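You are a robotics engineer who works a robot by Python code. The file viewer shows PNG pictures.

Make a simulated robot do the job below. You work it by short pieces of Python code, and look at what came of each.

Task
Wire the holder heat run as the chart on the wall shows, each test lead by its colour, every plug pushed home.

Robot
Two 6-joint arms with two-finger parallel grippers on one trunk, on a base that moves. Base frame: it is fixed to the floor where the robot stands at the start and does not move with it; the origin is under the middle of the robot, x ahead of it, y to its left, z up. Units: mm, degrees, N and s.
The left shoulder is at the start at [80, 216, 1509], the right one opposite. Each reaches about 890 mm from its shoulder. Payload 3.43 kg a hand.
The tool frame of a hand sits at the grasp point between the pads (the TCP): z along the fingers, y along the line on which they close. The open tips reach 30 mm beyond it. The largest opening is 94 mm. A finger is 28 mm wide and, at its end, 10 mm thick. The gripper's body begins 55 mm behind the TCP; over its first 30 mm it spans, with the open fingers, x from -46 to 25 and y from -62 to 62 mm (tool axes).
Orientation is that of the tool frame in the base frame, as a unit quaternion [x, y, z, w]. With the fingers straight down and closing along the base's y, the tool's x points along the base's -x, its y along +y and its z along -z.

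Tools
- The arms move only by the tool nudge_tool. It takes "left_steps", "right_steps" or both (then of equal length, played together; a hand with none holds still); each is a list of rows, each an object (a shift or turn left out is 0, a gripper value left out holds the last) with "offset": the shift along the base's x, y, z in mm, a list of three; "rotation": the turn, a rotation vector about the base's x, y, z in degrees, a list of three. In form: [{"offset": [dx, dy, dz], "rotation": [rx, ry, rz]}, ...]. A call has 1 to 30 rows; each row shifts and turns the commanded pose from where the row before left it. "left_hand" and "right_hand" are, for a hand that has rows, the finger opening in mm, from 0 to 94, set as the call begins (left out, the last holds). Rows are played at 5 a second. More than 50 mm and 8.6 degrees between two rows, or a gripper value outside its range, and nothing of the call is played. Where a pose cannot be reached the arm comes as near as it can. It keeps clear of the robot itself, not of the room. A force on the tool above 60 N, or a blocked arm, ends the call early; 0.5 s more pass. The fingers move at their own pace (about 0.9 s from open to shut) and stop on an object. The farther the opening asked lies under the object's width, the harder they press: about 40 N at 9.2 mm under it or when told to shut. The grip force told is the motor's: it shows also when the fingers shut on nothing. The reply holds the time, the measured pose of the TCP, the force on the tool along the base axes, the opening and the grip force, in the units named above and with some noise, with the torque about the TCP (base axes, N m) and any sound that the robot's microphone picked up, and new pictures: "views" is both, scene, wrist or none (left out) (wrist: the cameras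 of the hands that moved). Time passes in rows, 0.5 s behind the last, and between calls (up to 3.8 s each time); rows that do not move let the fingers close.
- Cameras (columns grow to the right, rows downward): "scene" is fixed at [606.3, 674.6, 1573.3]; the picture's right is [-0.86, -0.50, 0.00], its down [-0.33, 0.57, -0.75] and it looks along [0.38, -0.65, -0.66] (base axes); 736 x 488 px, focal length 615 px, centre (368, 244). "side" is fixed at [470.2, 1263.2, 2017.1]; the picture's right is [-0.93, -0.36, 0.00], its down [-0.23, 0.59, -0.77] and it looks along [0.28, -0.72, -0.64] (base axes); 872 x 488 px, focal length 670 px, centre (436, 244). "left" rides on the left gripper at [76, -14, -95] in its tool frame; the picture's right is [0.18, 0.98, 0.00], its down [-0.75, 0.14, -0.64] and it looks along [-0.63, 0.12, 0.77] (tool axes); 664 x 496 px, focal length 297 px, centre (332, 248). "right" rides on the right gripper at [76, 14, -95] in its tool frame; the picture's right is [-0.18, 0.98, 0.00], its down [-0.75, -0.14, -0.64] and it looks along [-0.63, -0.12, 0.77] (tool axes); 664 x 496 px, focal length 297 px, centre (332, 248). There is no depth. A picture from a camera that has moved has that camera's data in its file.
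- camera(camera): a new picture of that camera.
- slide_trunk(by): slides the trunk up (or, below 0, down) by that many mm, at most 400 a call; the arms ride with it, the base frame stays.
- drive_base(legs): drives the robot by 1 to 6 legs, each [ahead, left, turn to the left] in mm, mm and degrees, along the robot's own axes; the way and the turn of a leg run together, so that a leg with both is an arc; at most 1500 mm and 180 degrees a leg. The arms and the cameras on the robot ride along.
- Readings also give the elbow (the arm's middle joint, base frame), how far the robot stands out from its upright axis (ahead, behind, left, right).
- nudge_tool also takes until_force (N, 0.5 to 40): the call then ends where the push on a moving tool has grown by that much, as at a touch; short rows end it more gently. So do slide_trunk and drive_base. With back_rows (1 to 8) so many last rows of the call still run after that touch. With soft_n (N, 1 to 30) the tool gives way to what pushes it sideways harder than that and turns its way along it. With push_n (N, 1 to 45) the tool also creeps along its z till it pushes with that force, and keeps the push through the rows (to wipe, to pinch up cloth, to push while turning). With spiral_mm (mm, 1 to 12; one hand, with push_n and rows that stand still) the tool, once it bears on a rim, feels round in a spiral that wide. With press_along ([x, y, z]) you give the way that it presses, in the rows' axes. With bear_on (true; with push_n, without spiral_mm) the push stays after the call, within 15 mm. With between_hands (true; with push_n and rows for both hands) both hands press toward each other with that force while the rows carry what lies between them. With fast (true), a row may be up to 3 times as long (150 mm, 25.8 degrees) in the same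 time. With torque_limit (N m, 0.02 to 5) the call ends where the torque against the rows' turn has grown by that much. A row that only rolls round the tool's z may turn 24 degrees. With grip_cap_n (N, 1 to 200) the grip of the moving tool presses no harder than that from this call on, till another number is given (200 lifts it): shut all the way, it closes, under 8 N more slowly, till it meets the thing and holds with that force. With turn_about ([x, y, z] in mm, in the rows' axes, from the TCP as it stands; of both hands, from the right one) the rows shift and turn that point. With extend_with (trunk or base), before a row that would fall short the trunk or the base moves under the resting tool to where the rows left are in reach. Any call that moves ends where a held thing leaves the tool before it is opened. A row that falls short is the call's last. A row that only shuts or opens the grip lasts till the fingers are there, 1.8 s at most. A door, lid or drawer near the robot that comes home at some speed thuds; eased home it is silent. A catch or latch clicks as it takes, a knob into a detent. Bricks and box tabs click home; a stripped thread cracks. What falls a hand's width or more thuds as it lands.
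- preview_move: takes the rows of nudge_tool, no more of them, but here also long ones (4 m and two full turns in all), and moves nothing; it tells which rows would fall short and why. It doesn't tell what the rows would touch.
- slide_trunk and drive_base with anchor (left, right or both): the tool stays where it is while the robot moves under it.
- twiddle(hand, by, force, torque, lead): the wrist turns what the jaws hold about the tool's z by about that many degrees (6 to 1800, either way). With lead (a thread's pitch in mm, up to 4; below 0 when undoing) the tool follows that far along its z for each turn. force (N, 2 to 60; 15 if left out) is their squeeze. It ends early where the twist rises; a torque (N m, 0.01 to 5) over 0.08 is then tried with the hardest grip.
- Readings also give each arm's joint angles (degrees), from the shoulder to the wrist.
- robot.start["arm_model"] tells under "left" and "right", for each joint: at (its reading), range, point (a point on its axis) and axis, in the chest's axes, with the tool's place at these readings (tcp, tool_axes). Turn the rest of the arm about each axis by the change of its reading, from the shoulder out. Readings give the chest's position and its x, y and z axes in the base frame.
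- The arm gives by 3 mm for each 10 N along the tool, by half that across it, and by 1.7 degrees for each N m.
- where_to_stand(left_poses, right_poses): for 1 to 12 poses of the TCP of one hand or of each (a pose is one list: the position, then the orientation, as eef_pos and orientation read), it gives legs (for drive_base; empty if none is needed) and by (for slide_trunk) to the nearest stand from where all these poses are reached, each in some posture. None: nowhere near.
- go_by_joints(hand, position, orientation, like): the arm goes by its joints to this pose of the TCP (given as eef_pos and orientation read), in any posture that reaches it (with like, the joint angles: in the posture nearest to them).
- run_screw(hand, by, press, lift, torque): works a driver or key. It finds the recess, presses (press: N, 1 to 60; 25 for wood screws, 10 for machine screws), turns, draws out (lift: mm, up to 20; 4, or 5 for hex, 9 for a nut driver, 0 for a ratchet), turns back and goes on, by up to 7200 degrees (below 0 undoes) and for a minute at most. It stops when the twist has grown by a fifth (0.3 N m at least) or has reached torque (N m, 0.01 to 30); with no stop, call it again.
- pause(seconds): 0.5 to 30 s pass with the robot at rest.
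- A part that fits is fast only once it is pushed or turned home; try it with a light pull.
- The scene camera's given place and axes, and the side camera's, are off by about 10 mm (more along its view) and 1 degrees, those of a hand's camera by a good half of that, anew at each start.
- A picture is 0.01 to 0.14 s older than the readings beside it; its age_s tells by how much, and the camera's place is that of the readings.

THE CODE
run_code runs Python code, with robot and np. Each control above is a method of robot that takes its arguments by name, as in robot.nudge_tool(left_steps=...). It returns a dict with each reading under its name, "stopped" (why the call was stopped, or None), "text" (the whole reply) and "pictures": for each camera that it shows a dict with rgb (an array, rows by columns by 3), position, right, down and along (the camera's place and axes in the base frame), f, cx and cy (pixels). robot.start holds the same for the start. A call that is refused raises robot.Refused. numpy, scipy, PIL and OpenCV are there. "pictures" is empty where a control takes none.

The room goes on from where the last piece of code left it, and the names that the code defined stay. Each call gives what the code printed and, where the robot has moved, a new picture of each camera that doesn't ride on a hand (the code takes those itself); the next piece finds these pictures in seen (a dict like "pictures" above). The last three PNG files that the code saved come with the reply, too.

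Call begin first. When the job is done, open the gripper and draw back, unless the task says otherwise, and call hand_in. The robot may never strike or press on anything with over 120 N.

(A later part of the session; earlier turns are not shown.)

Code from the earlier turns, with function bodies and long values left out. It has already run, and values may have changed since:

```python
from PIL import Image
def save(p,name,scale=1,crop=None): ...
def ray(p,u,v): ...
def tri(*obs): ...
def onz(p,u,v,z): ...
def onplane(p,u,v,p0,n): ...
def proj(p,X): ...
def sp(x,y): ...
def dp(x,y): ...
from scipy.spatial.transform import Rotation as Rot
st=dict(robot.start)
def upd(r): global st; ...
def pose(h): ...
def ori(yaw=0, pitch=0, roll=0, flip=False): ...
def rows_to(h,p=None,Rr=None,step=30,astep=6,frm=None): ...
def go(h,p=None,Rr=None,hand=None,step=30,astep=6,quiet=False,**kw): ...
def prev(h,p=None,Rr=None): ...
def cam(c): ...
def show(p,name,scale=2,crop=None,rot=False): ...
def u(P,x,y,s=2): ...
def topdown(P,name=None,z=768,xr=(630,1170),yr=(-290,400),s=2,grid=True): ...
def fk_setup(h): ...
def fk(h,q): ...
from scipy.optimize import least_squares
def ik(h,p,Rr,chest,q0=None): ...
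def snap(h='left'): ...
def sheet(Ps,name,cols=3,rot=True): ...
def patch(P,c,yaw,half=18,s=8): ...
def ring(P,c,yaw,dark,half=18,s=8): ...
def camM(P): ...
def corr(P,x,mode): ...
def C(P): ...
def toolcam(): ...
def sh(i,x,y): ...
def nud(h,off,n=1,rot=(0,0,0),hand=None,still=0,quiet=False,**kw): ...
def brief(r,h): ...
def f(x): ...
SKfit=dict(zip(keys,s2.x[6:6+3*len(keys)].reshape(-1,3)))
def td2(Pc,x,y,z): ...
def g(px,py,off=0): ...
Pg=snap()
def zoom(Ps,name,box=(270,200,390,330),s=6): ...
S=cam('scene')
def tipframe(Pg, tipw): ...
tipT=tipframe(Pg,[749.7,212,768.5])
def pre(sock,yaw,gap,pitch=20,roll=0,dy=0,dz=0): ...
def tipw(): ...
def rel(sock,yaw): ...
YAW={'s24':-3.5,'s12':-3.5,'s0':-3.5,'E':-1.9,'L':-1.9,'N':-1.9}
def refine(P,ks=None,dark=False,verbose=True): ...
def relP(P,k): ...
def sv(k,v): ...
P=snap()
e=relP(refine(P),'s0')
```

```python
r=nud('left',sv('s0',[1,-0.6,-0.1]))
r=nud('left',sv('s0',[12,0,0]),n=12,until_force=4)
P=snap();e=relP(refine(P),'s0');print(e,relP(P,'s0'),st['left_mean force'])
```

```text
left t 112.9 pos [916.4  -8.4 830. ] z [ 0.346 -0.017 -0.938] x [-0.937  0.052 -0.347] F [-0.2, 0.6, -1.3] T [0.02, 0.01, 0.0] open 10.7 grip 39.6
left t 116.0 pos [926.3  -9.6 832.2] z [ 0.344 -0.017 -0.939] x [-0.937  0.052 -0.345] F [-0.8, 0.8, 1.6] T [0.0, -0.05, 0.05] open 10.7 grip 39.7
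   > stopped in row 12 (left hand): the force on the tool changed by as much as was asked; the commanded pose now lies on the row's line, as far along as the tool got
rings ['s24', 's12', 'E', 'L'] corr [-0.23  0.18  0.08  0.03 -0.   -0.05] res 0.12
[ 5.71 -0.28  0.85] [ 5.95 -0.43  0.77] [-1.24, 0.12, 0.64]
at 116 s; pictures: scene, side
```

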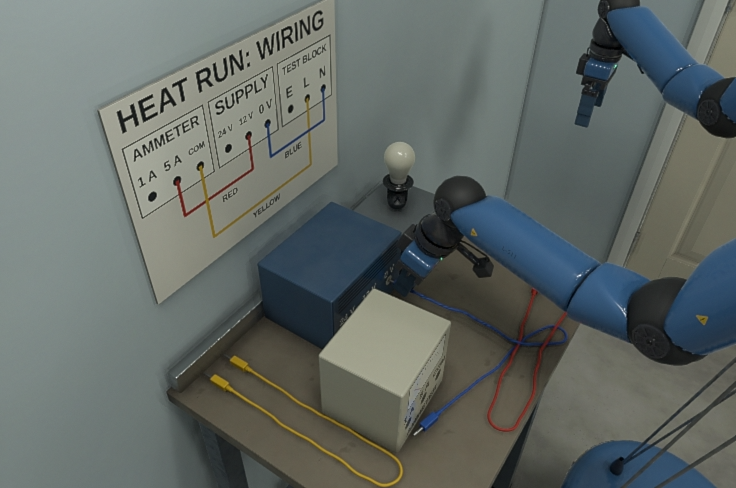

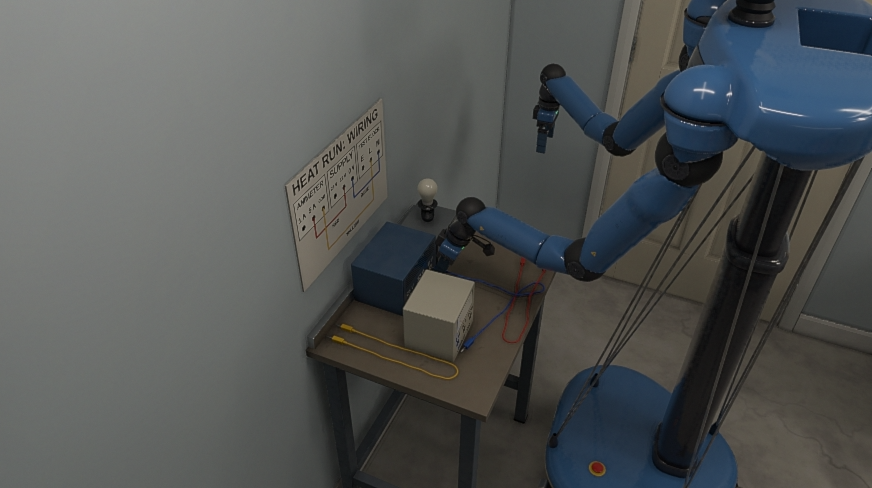

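```python
def pushlog(k,steps,step=2,fmax=22,dmax=20):
    for i in range(steps):
        r=nud('left',sv(k,[step,0,0]),n=2,still=2,quiet=True)
        P=snap();e=relP(refine(P,verbose=False),k);F=Rot.from_euler('z',-YAW[k],degrees=True).apply(st['left_mean force'])
        ex=[l for l in r['text'].split('\n') if l.split(':')[0] not in robot.start and 'joints allow' not in l and 'mean force' not in l]
        print(e,F.round(1),st['left_opening'],ex)
        if -F[0]>fmax or e[0]>dmax or r['stopped']: break
    return P
P=pushlog('s0',9)
zoom([Pg,P],'a.png')
```

```text
[ 7.22 -0.31  0.8 ] [-2.4  0.4  2.2] 10.7 []
[ 9.07 -0.2   0.82] [-2.7  0.5  1.3] 10.7 []
[10.73 -0.27  0.84] [-3.3 -0.3  1.1] 10.7 []
[11.68 -0.26  0.82] [-6.3  1.3  1.5] 10.7 []
[12.32 -0.31  0.8 ] [-8.2  0.9  3.6] 10.7 []
[13.1  -0.23  0.79] [-10.1  -0.2   4. ] 10.7 []
[15.96 -0.18  0.79] [-8.7 -0.5  3.3] 10.7 ['heard: snap']
[17.44 -0.23  0.75] [-9.2  0.3  1.8] 10.7 []
[17.46 -0.24  0.73] [-14.3   1.4   4.5] 10.7 []
at 129 s; pictures: scene, side, a.png
```

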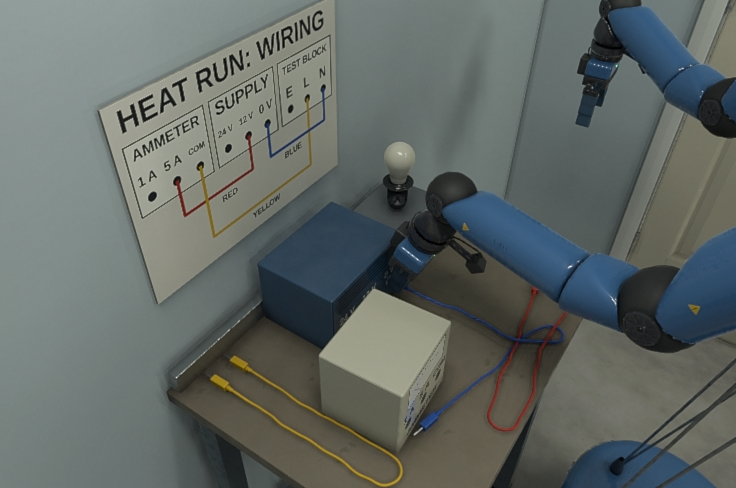

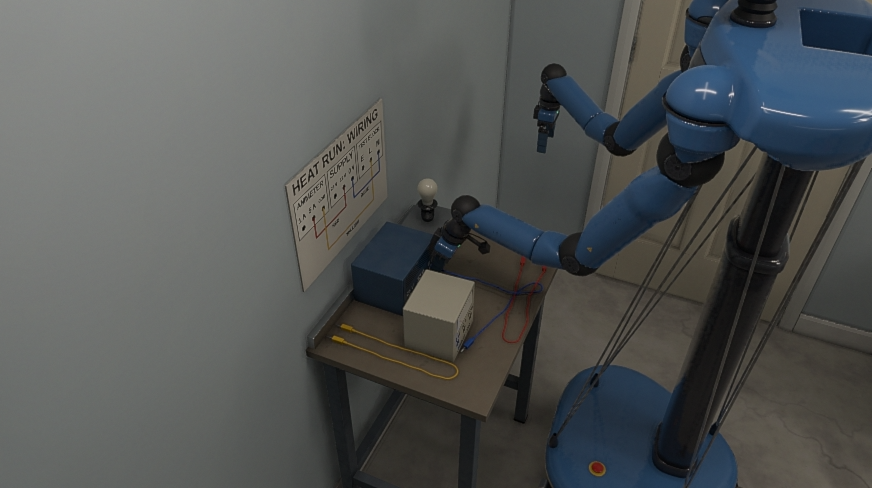

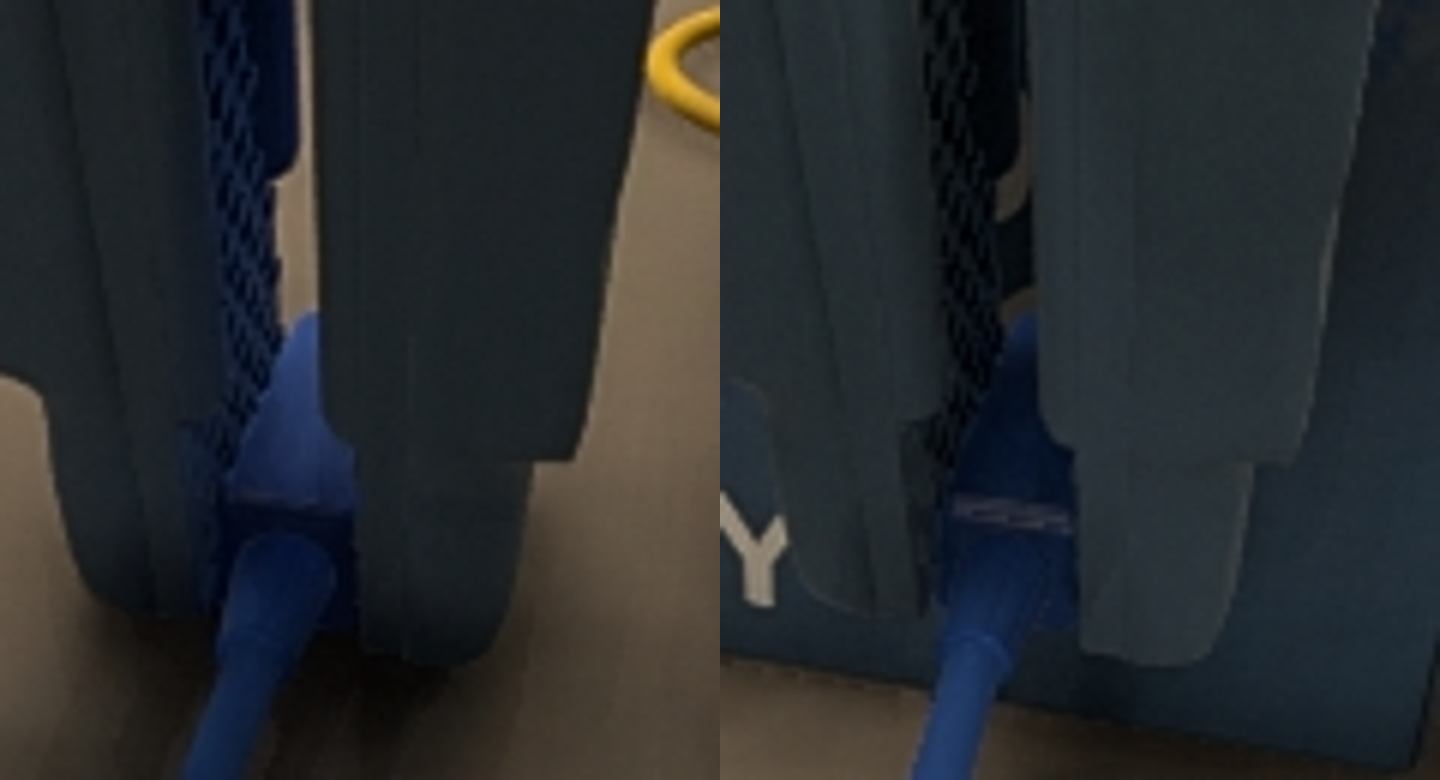

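```python
P=pushlog('s0',1,step=1.5)
def relax(k,n=4):
    for i in range(n):
        F=np.array(st['left_mean force'])
        if np.linalg.norm(F)<2.5: break
        Fl=Rot.from_euler('z',-YAW[k],degrees=True).apply(F)
        nud('left',sv(k,[Fl[0]*.33,Fl[1]*.15,Fl[2]*.12]),n=2,still=3,quiet=True); print('relax',st['left_mean force'])
relax('s0')
r=nud('left',[0,0,0],hand=30,still=3)
r=nud('left',[-22,1,45],n=5,until_force=5)
P=snap();show(P,'a.png',2,rot=True)
```

```text
[17.47 -0.3   0.73] [-17.3   1.9   5.4] 10.7 []
relax [-5.59, 0.0, 1.57]
relax [-0.64, 0.06, 0.63]
left t 134.0 pos [938.1  -9.9 831.6] z [ 0.344 -0.016 -0.939] x [-0.937  0.054 -0.345] F [0.2, 0.3, 0.2] T [0.0, -0.04, 0.02] open 29.9 grip 0.0
   > left_mean force: [-0.27, -0.08, 0.19]
   > right_mean force: [0.01, -0.1, 0.01]
left t 136.4 pos [916.4  -8.9 876.6] z [ 0.346 -0.016 -0.938] x [-0.936  0.054 -0.347] F [0.0, 0.3, -1.0] T [0.01, 0.01, -0.04] open 29.9 grip 0.0
at 137 s; pictures: scene, side, a.png
```

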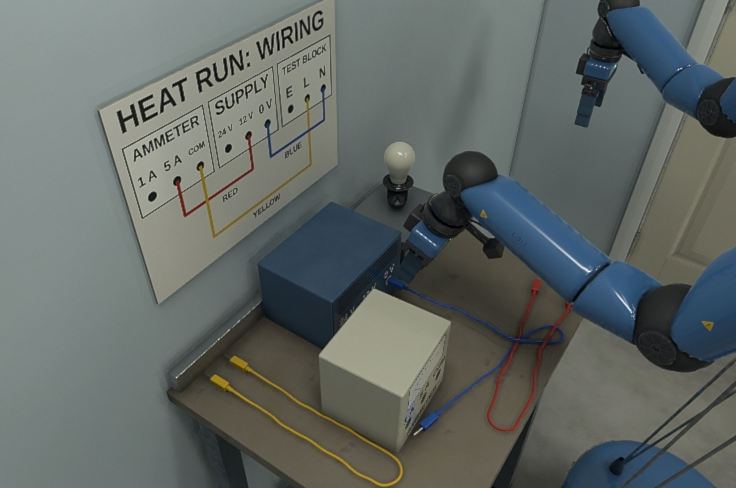

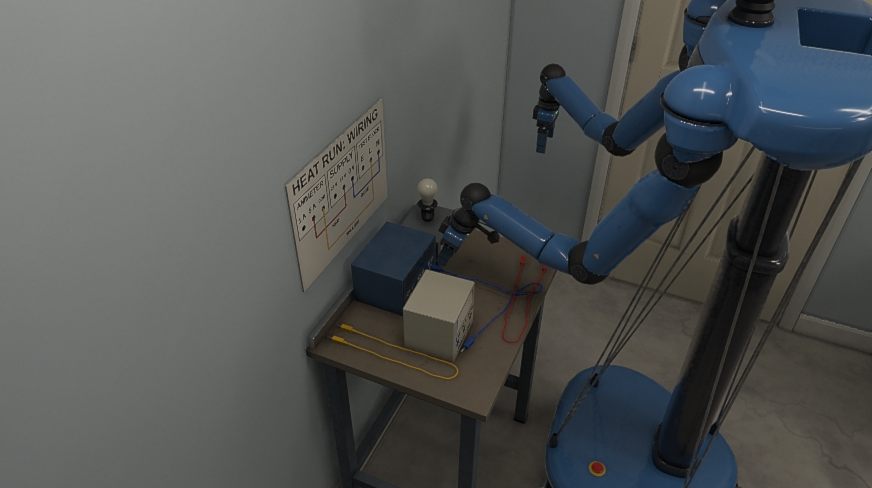

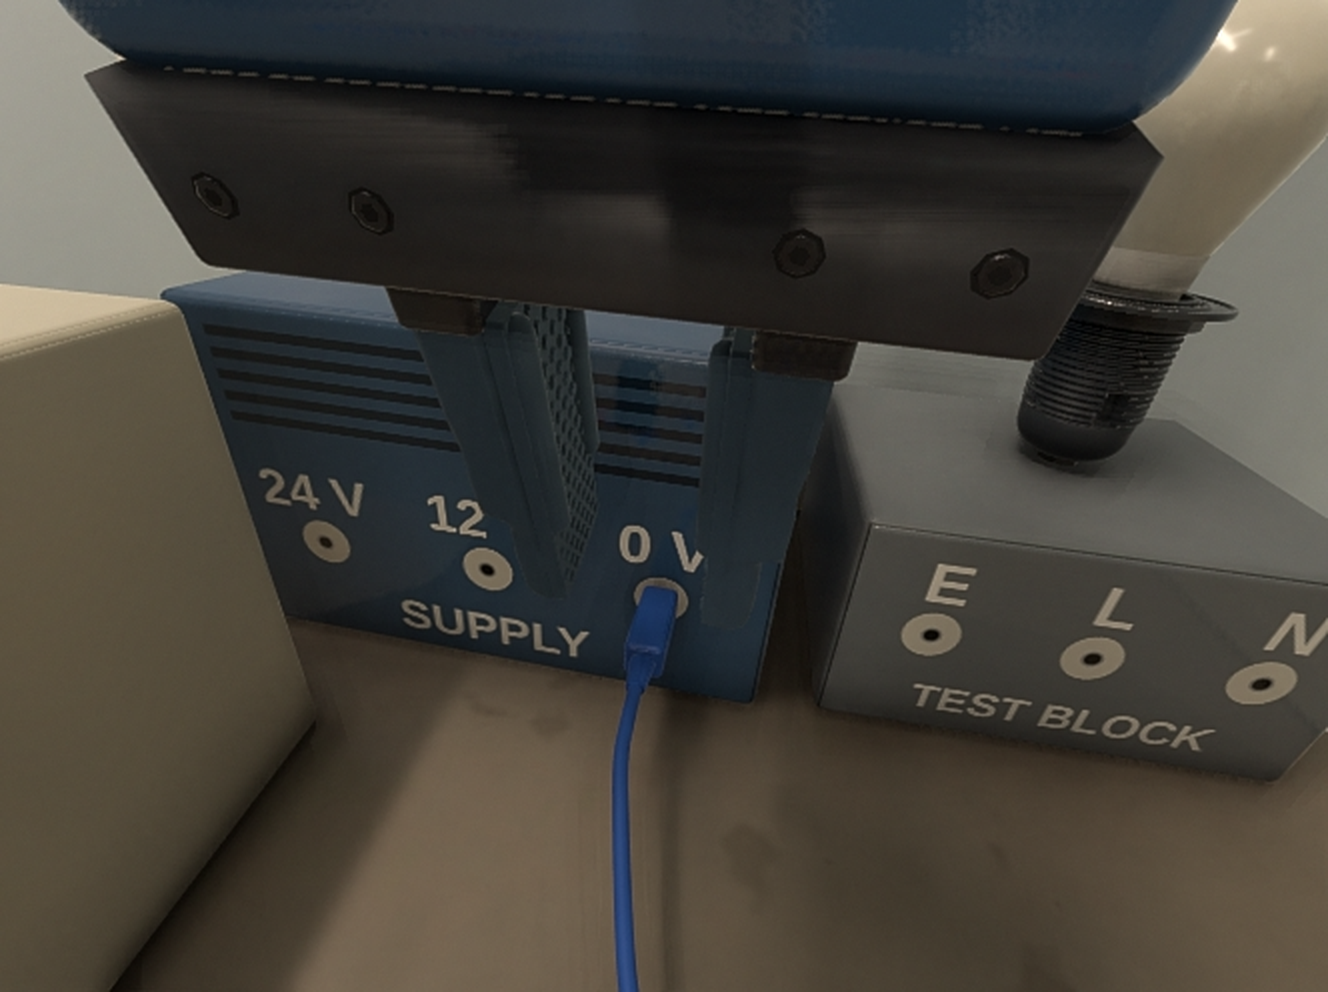

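```python
r=go('left',[800,-20,920],ori(0,15),hand=94)
r=go('left',[700,-30,900],ori(0,2))
P=snap();show(P,'a.png',1.5,rot=True);topdown(C(P),'b.png',z=766,xr=(630,1000),yr=(-260,260),s=3)
```

```text
left t 138.5 pos [801.1 -18.6 922.1] z [ 0.26  -0.    -0.966] x [-0.966  0.002 -0.26 ] F [0.2, 0.0, 0.4] T [-0.02, 0.02, -0.04] open 93.5 grip 0.1
left t 139.7 pos [700.7 -30.6 897.7] z [ 0.034 -0.002 -0.999] x [-0.999 -0.004 -0.034] F [0.6, 0.0, 0.0] T [0.01, -0.01, -0.02] open 93.5 grip 0.1
at 140 s; pictures: scene, side, a.png, b.png
```

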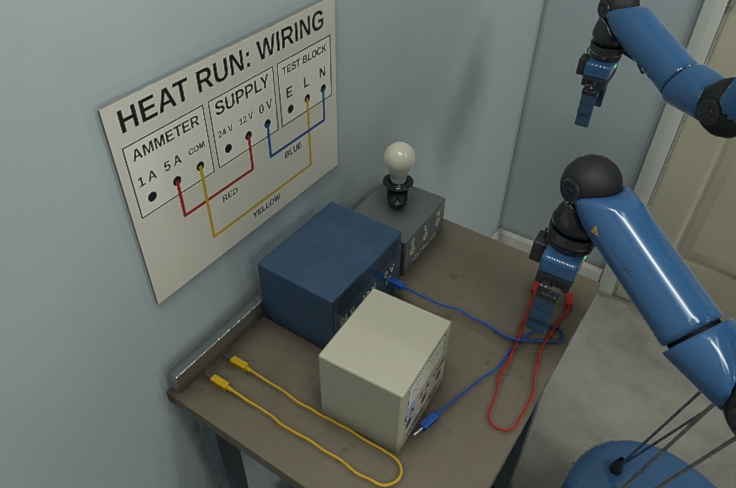

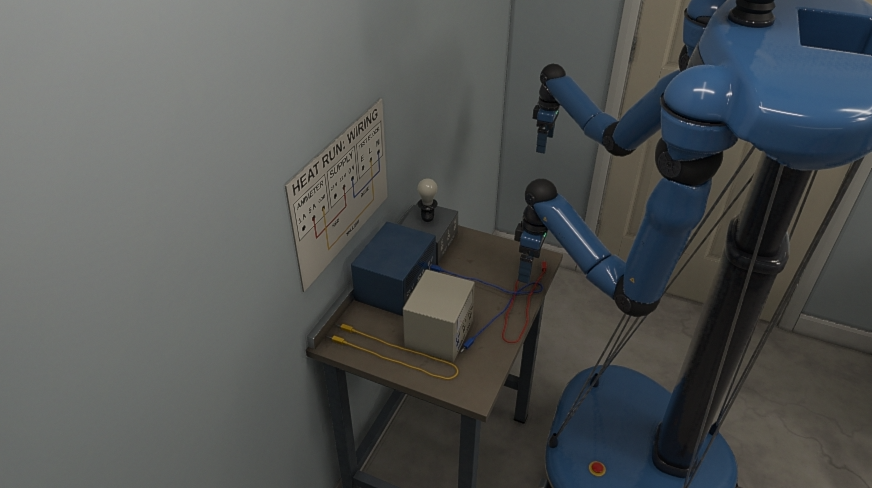

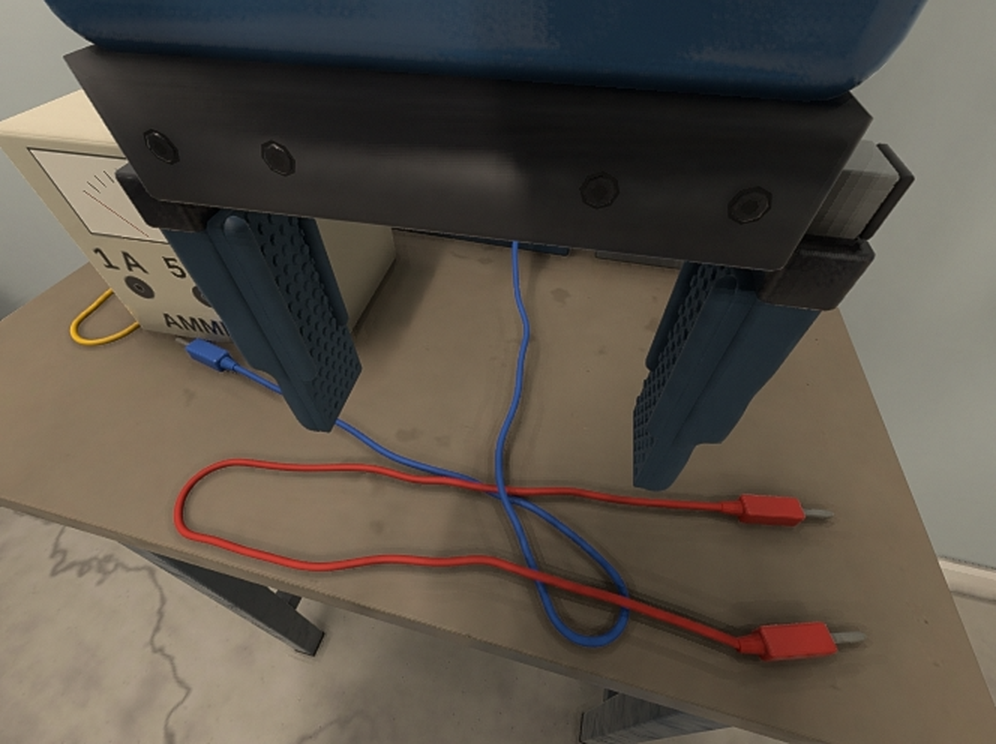

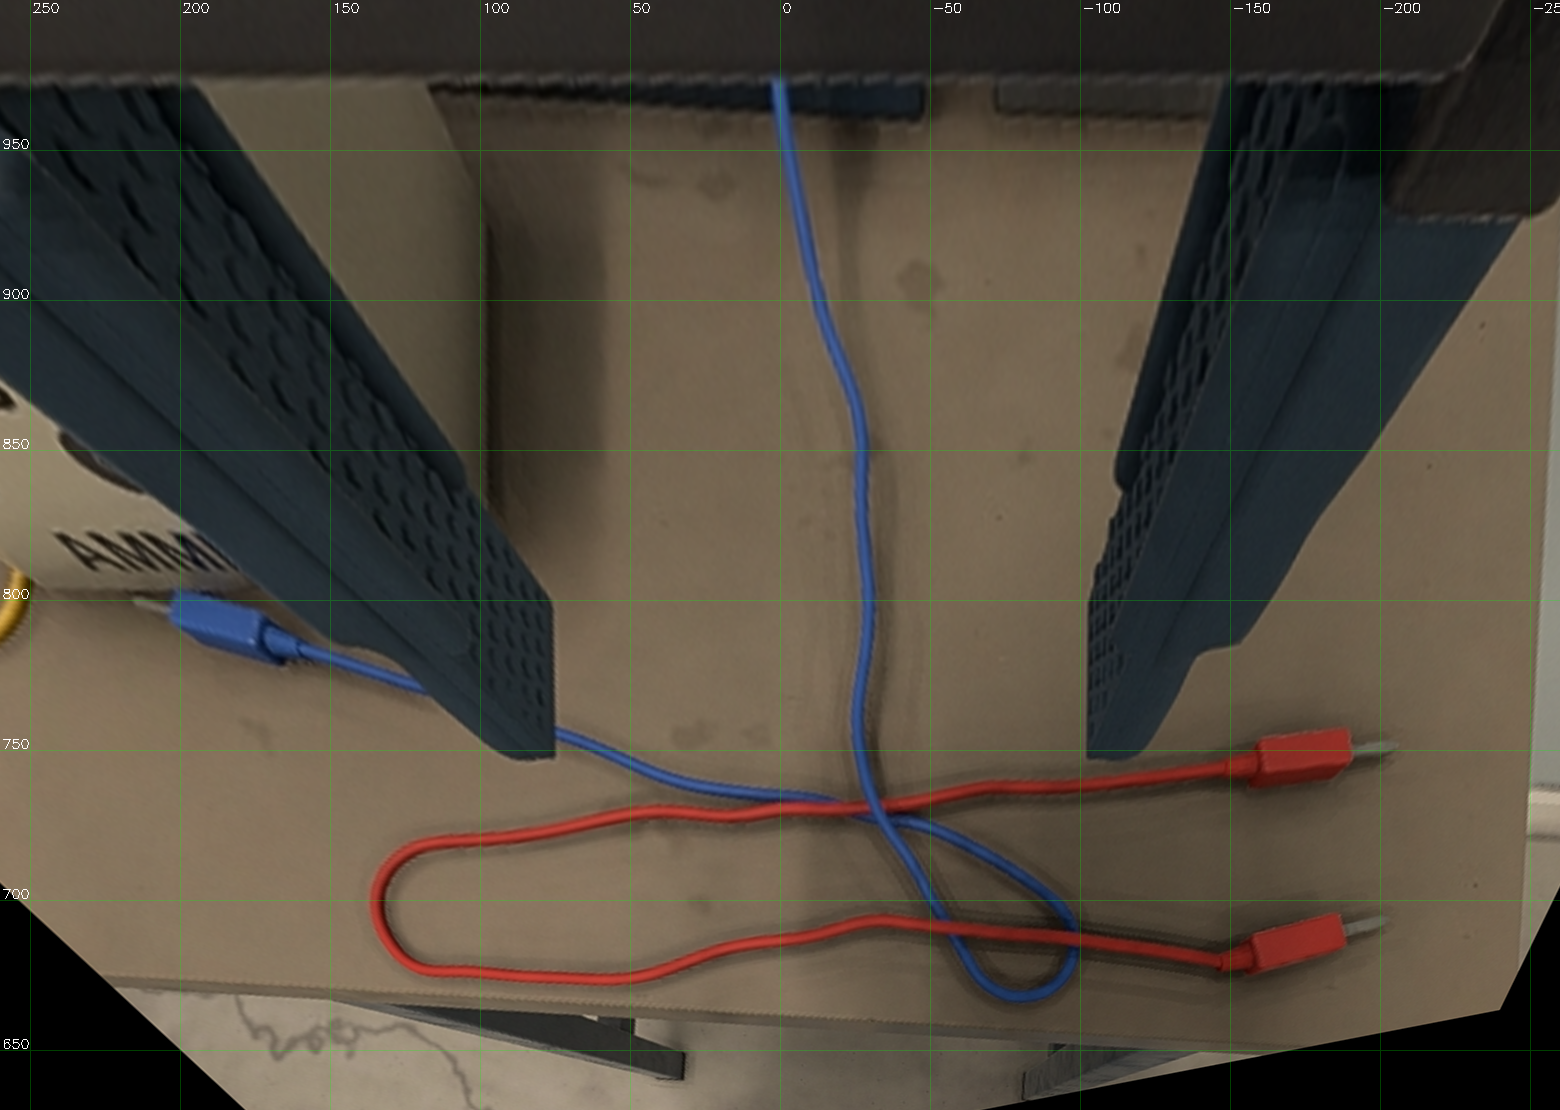

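```python
Pa=P
prev('left',[746,-160,850],ori(-84,20))
r=go('left',[735,-110,890],ori(-84,20),hand=34)
r=go('left',[746,-160,850],ori(-84,20))
P=snap();show(P,'a.png',1.5,rot=True)
Image.fromarray(np.hstack([topdown(C(P),None,z=768.5,xr=(720,780),yr=(-220,-130),s=10),topdown(C(Pa),None,z=768.5,xr=(720,780),yr=(-220,-130),s=10)])).save('b.png')
```

```text
every row is in reach
left t 143.7 pos [ 734.4 -111.5  892.2] z [ 0.028 -0.336 -0.941] x [-0.095  0.937 -0.337] F [-0.3, -0.8, 0.2] T [-0.01, 0.01, 0.02] open 33.9 grip 0.0
left t 144.7 pos [ 745.6 -161.   848.7] z [ 0.033 -0.343 -0.939] x [-0.095  0.934 -0.344] F [0.0, -1.2, -0.6] T [0.04, 0.01, 0.0] open 33.9 grip 0.1
at 145 s; pictures: scene, side, a.png, b.png
```

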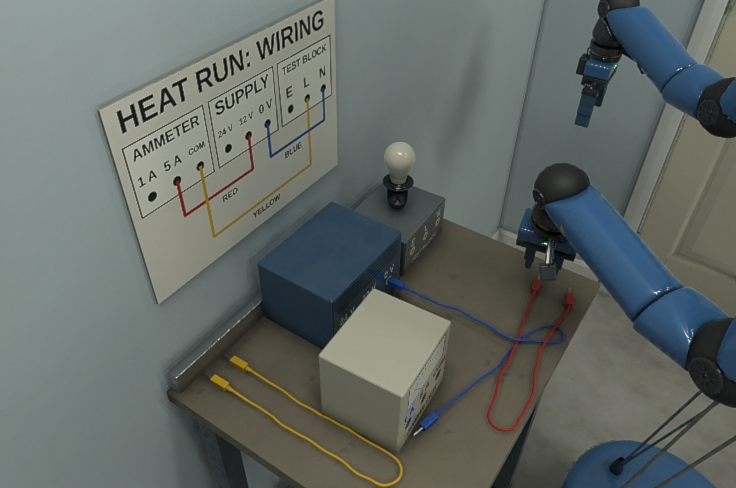

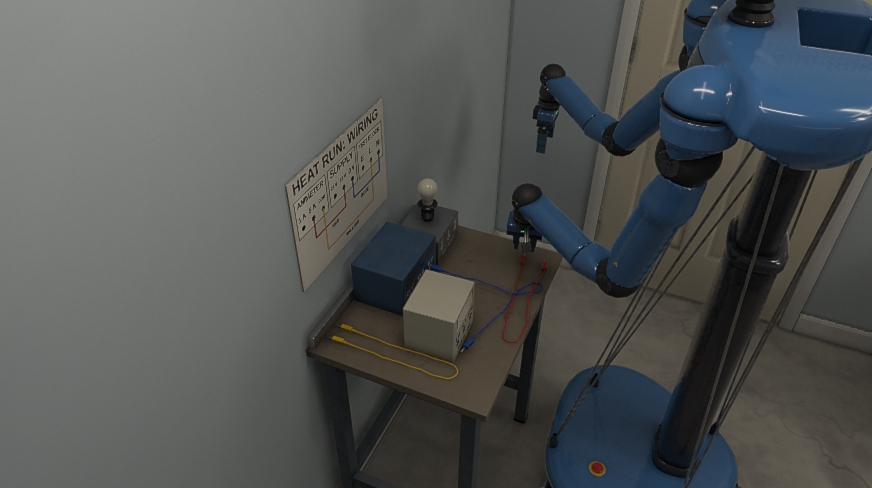

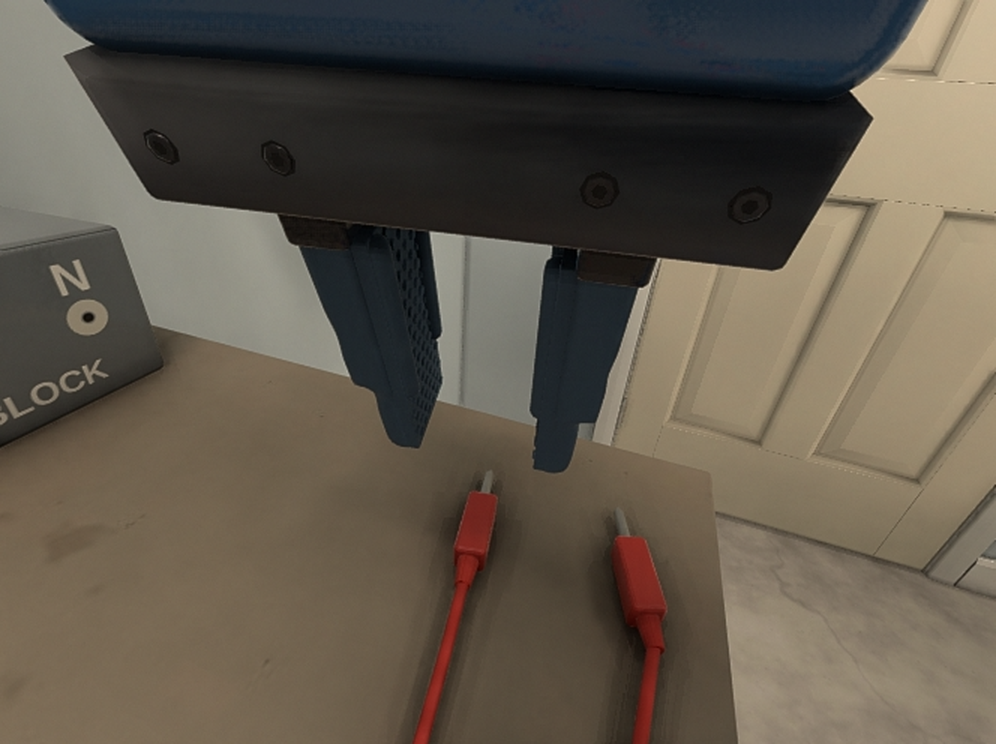

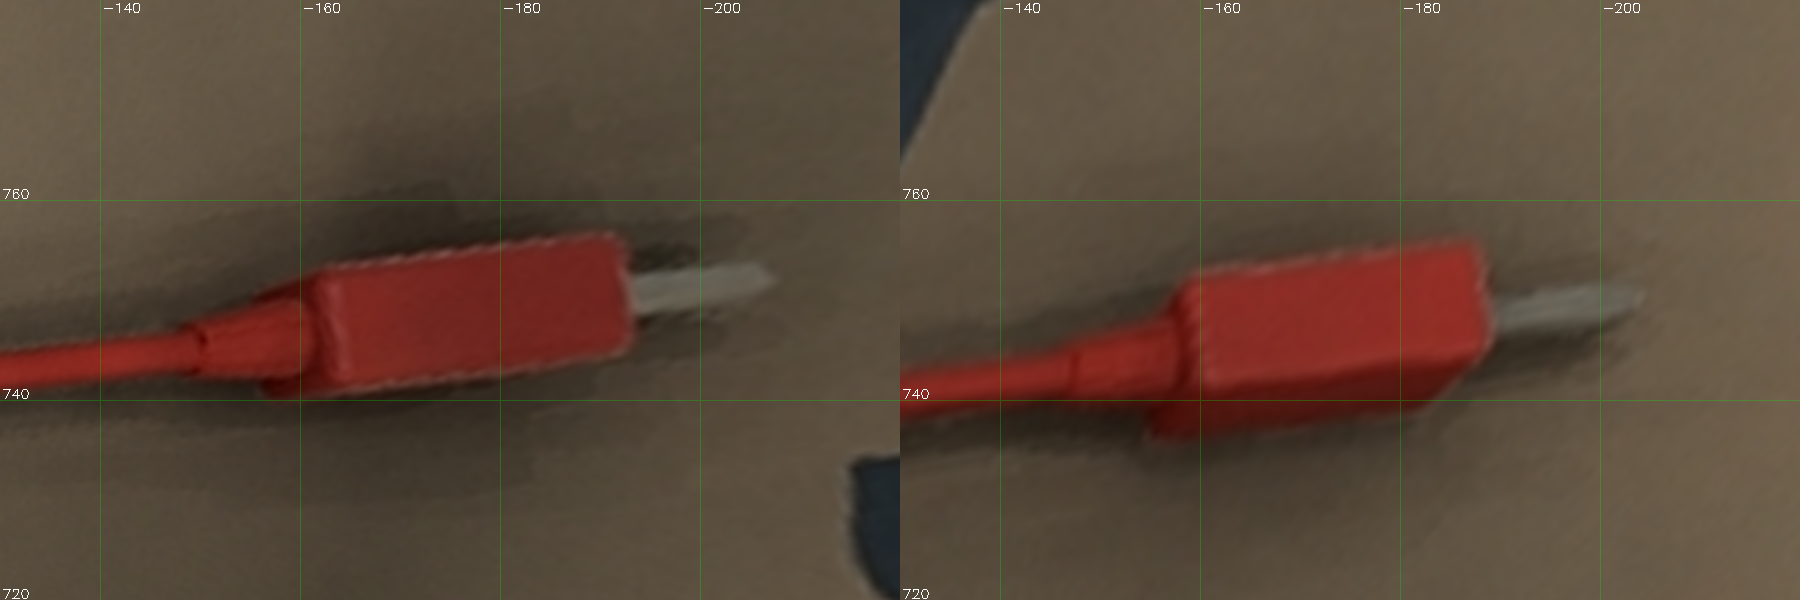

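```python
Pg0=Pg;tipT0=tipT.copy()
def straddle(tip,yaw,pitch=20,back=45.3,hand=28):
    d=np.array([np.cos(np.radians(yaw)),np.sin(np.radians(yaw))]);xy=np.array(tip[:2])-back*d
    r=go('left',[*xy,808],ori(yaw,pitch),hand=hand,step=10,until_force=5,quiet=True)
    if r['stopped']: return snap()
    r=go('left',[*xy,802],ori(yaw,pitch),quiet=True)
    r=nud('left',[0,0,-14],n=10,until_force=2.5)
    return snap()
Ps=straddle([751.5,-206.5],-83.4)
Image.fromarray(topdown(C(Ps),None,z=768.5,xr=(720,780),yr=(-220,-130),s=10)).save('b.png')
zoom([Ps],'a.png')
```

```text
left t 150.3 pos [ 746.7 -162.1  793.3] z [ 0.04  -0.341 -0.939] x [-0.111  0.933 -0.343] F [0.4, -1.1, 1.4] T [0.0, -0.01, 0.0] open 28.3 grip 0.0
   > stopped in row 9 (left hand): the force on the tool changed by as much as was asked; the commanded pose now lies on the row's line, as far along as the tool got
at 151 s; pictures: scene, side, b.png, a.png
```

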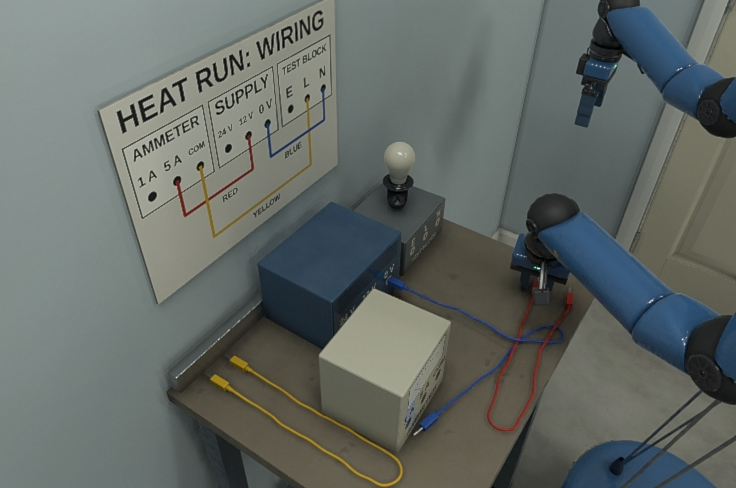

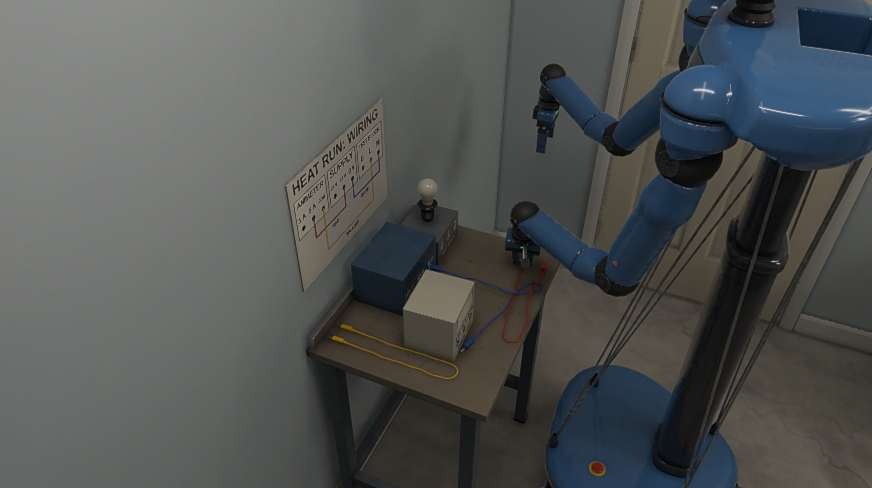

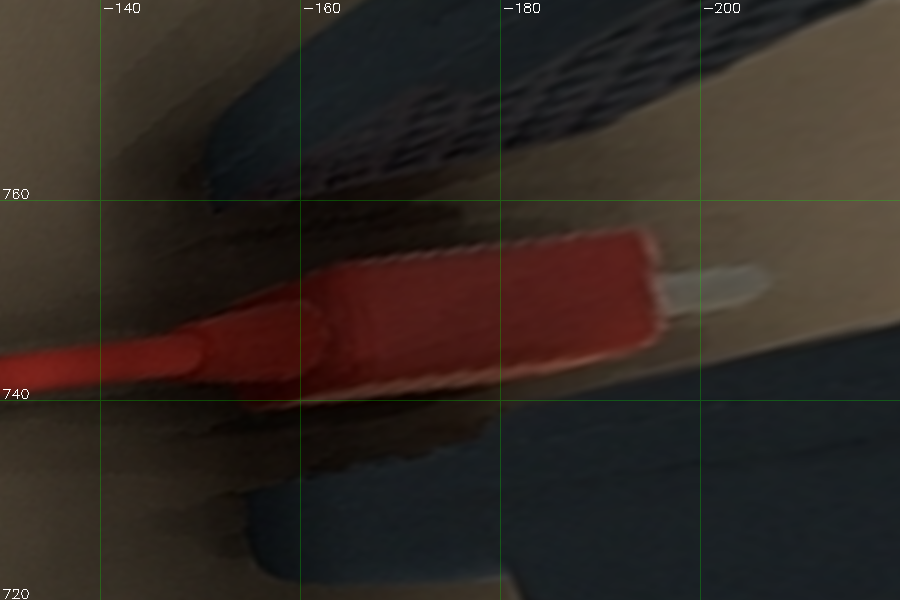

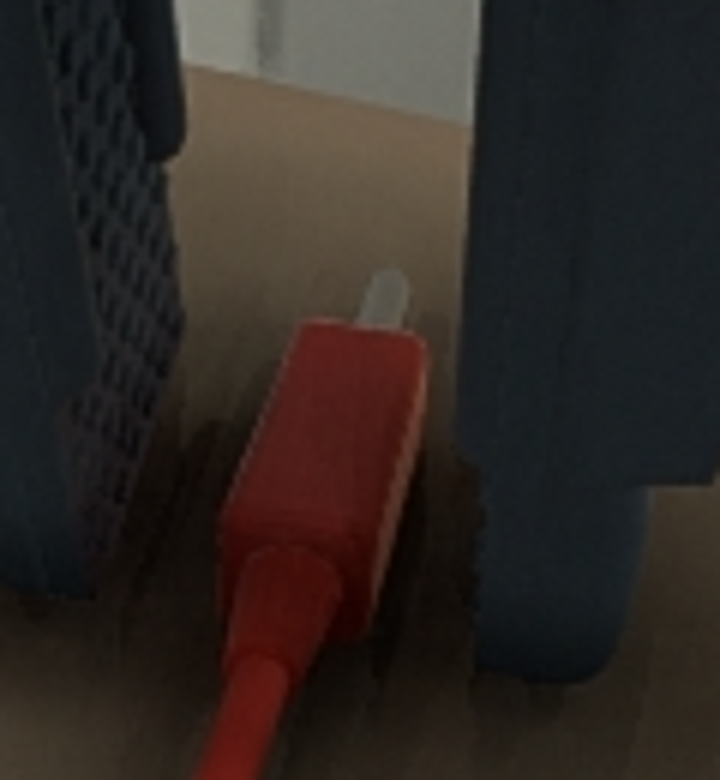

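```python
r=nud('left',[0,1.0,0.4],quiet=True)
r=nud('left',[0,0,0],hand=0,still=3)
Pg=snap()
r=nud('left',[0,0,25],n=3)
P=snap();zoom([Pg0,Pg,P],'a.png')
t=tipframe(Pg,[751.7,-207,768.5])
```

```text
left t 152.7 pos [ 744.8 -160.6  792.8] z [ 0.038 -0.342 -0.939] x [-0.111  0.932 -0.344] F [-0.7, -0.7, -0.4] T [0.04, 0.02, 0.01] open 10.5 grip 39.5
   > left_mean force: [-0.14, 0.31, -0.08]
   > right_mean force: [-0.02, -0.13, -0.12]
left t 154.2 pos [ 745.6 -161.7  818.5] z [ 0.038 -0.342 -0.939] x [-0.111  0.932 -0.344] F [0.4, 0.2, -0.2] T [0.01, 0.02, 0.04] open 10.6 grip 40.4
tip in tool [-35.7   1.5  39. ]
at 155 s; pictures: scene, side
```

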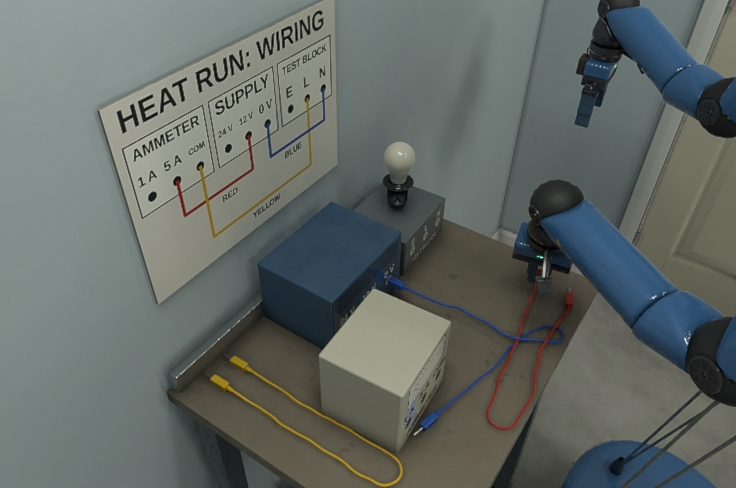

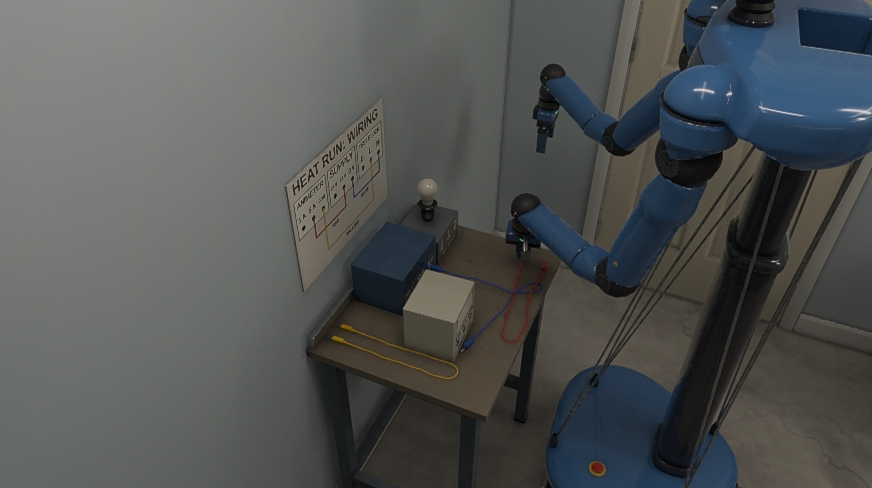

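```python
zoom([Pg0,Pg,P],'z1.png')
r=go('left',[790,-180,835],ori(-60,20),step=12,astep=4,until_force=5)
r=go('left',[895,-205,850],ori(-30,20),step=12,astep=4,until_force=5)
S=cam('scene');save(S,'s1.png',4,(330,220,620,470))
```

```text
left t 157.2 pos [ 791.8 -178.4  834.9] z [ 0.167 -0.297 -0.94 ] x [-0.469  0.815 -0.341] F [0.3, 0.7, -1.0] T [-0.03, 0.0, -0.02] open 10.6 grip 39.6
left t 161.9 pos [ 895.  -204.8  851.1] z [ 0.298 -0.167 -0.94 ] x [-0.817  0.465 -0.342] F [0.6, -0.3, 0.2] T [-0.01, -0.04, 0.0] open 10.6 grip 40.4
at 162 s; pictures: scene, side, s1.png
```

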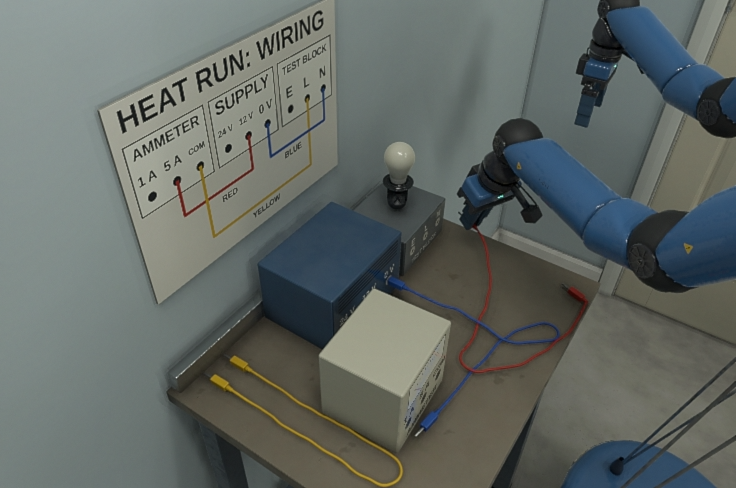

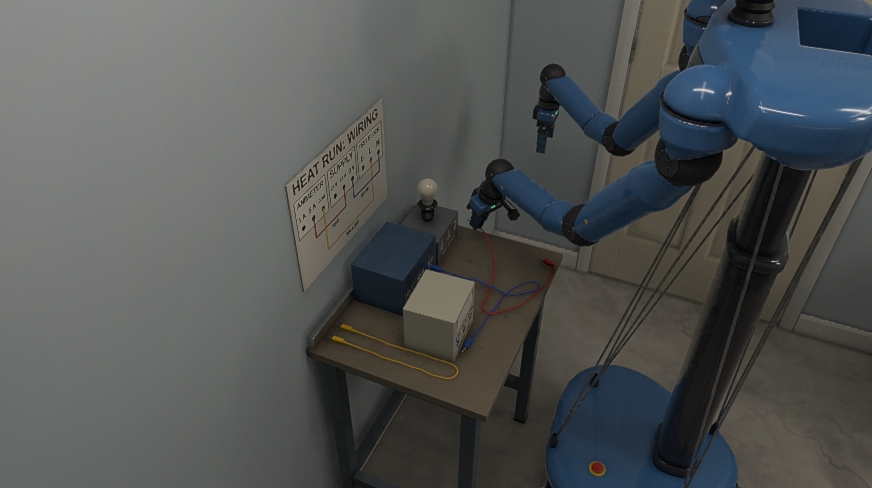

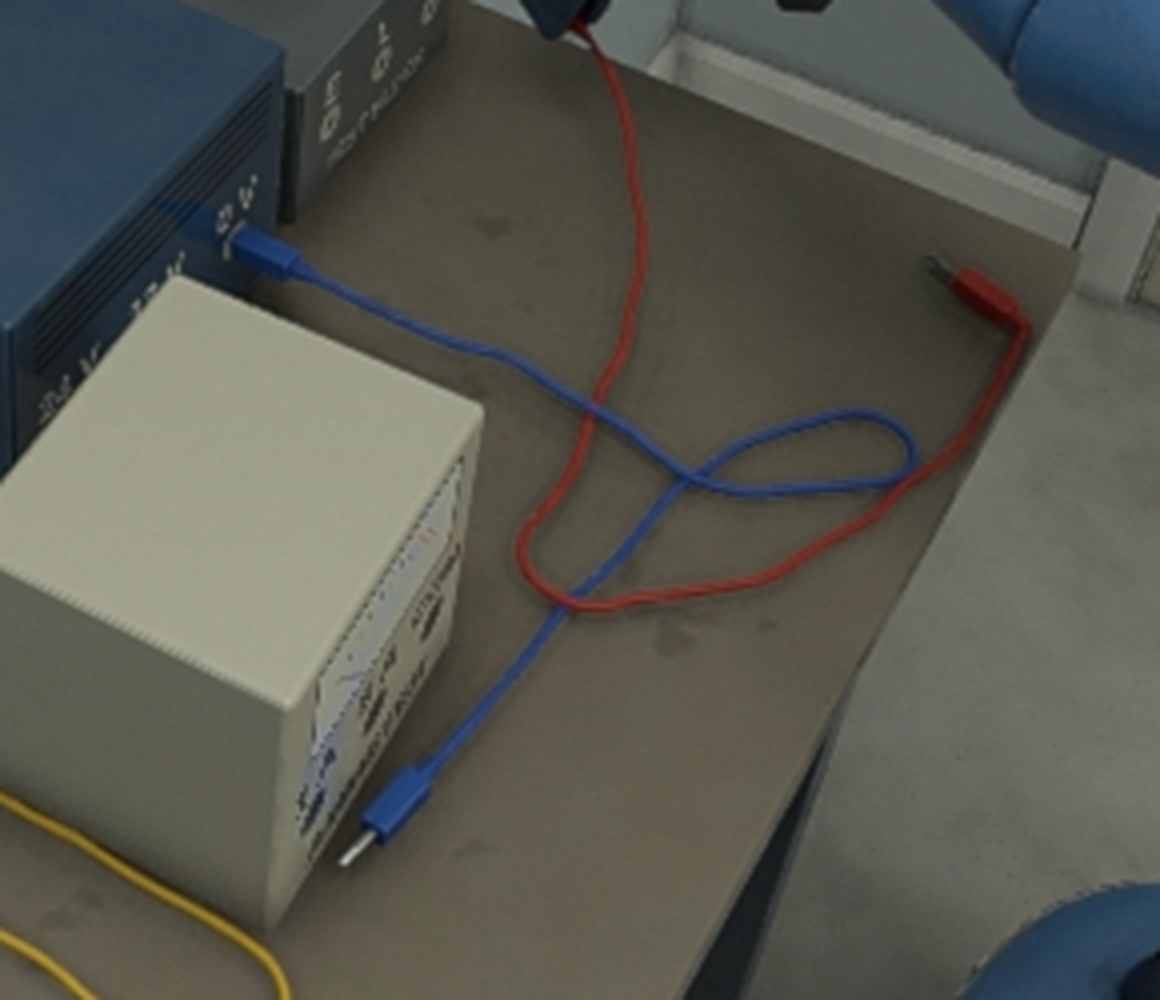

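```python
S0=robot.start['pictures']['scene']
cp=[((562,584),(973.3,112.6,806.8)),((626,514),(969.2,50.6,806.8)),((833,275),(962.6,-200.7,806.7)),((853,961),(749.7,212,768.5)),((762,917),(796.6,213.2,768.5)),((1129,468),(748.2,-174.5,770)),((896,550),(804,80,900)),((1005,373),(805,-67,900)),((867,721),(804,80,763.5))]
def cs(P,x):
    M=camM(P);M2=M@Rot.from_rotvec(x[3:6],degrees=True).as_matrix();Q=dict(P);Q['position']=P['position']+x[:3];Q['right'],Q['down'],Q['along']=M2.T;return Q
s3=least_squares(lambda x:np.concatenate([(proj(cs(S0,x),X)-[160+a/3,130+b/3])/.6 for (a,b),X in cp]+[x[:3]/12,x[3:]/1]),np.zeros(6))
print(s3.x.round(2),(s3.fun[:-6]*.6).round(1));XS=s3.x
def smap(name='m.png',xr=(630,1010),yr=(-270,330),s=3):
    S=cam('scene');return topdown(cs(S,XS),name,z=766,xr=xr,yr=yr,s=s)
smap()
zoom([Pg0,Pg,snap()],'z1.png',box=(290,230,360,320),s=8)
```

```text
[ 11.24  -3.92 -14.11   0.25   0.32  -0.92] [-0.  -0.3  0.4  0.1  0.2  0.5 -0.1 -0.   0.3 -0.1 -0.3 -1.2 -0.5 -0.2
  0.6  0.3 -0.5  0.9]
at 162 s; pictures: scene, side, m.png, z1.png
```

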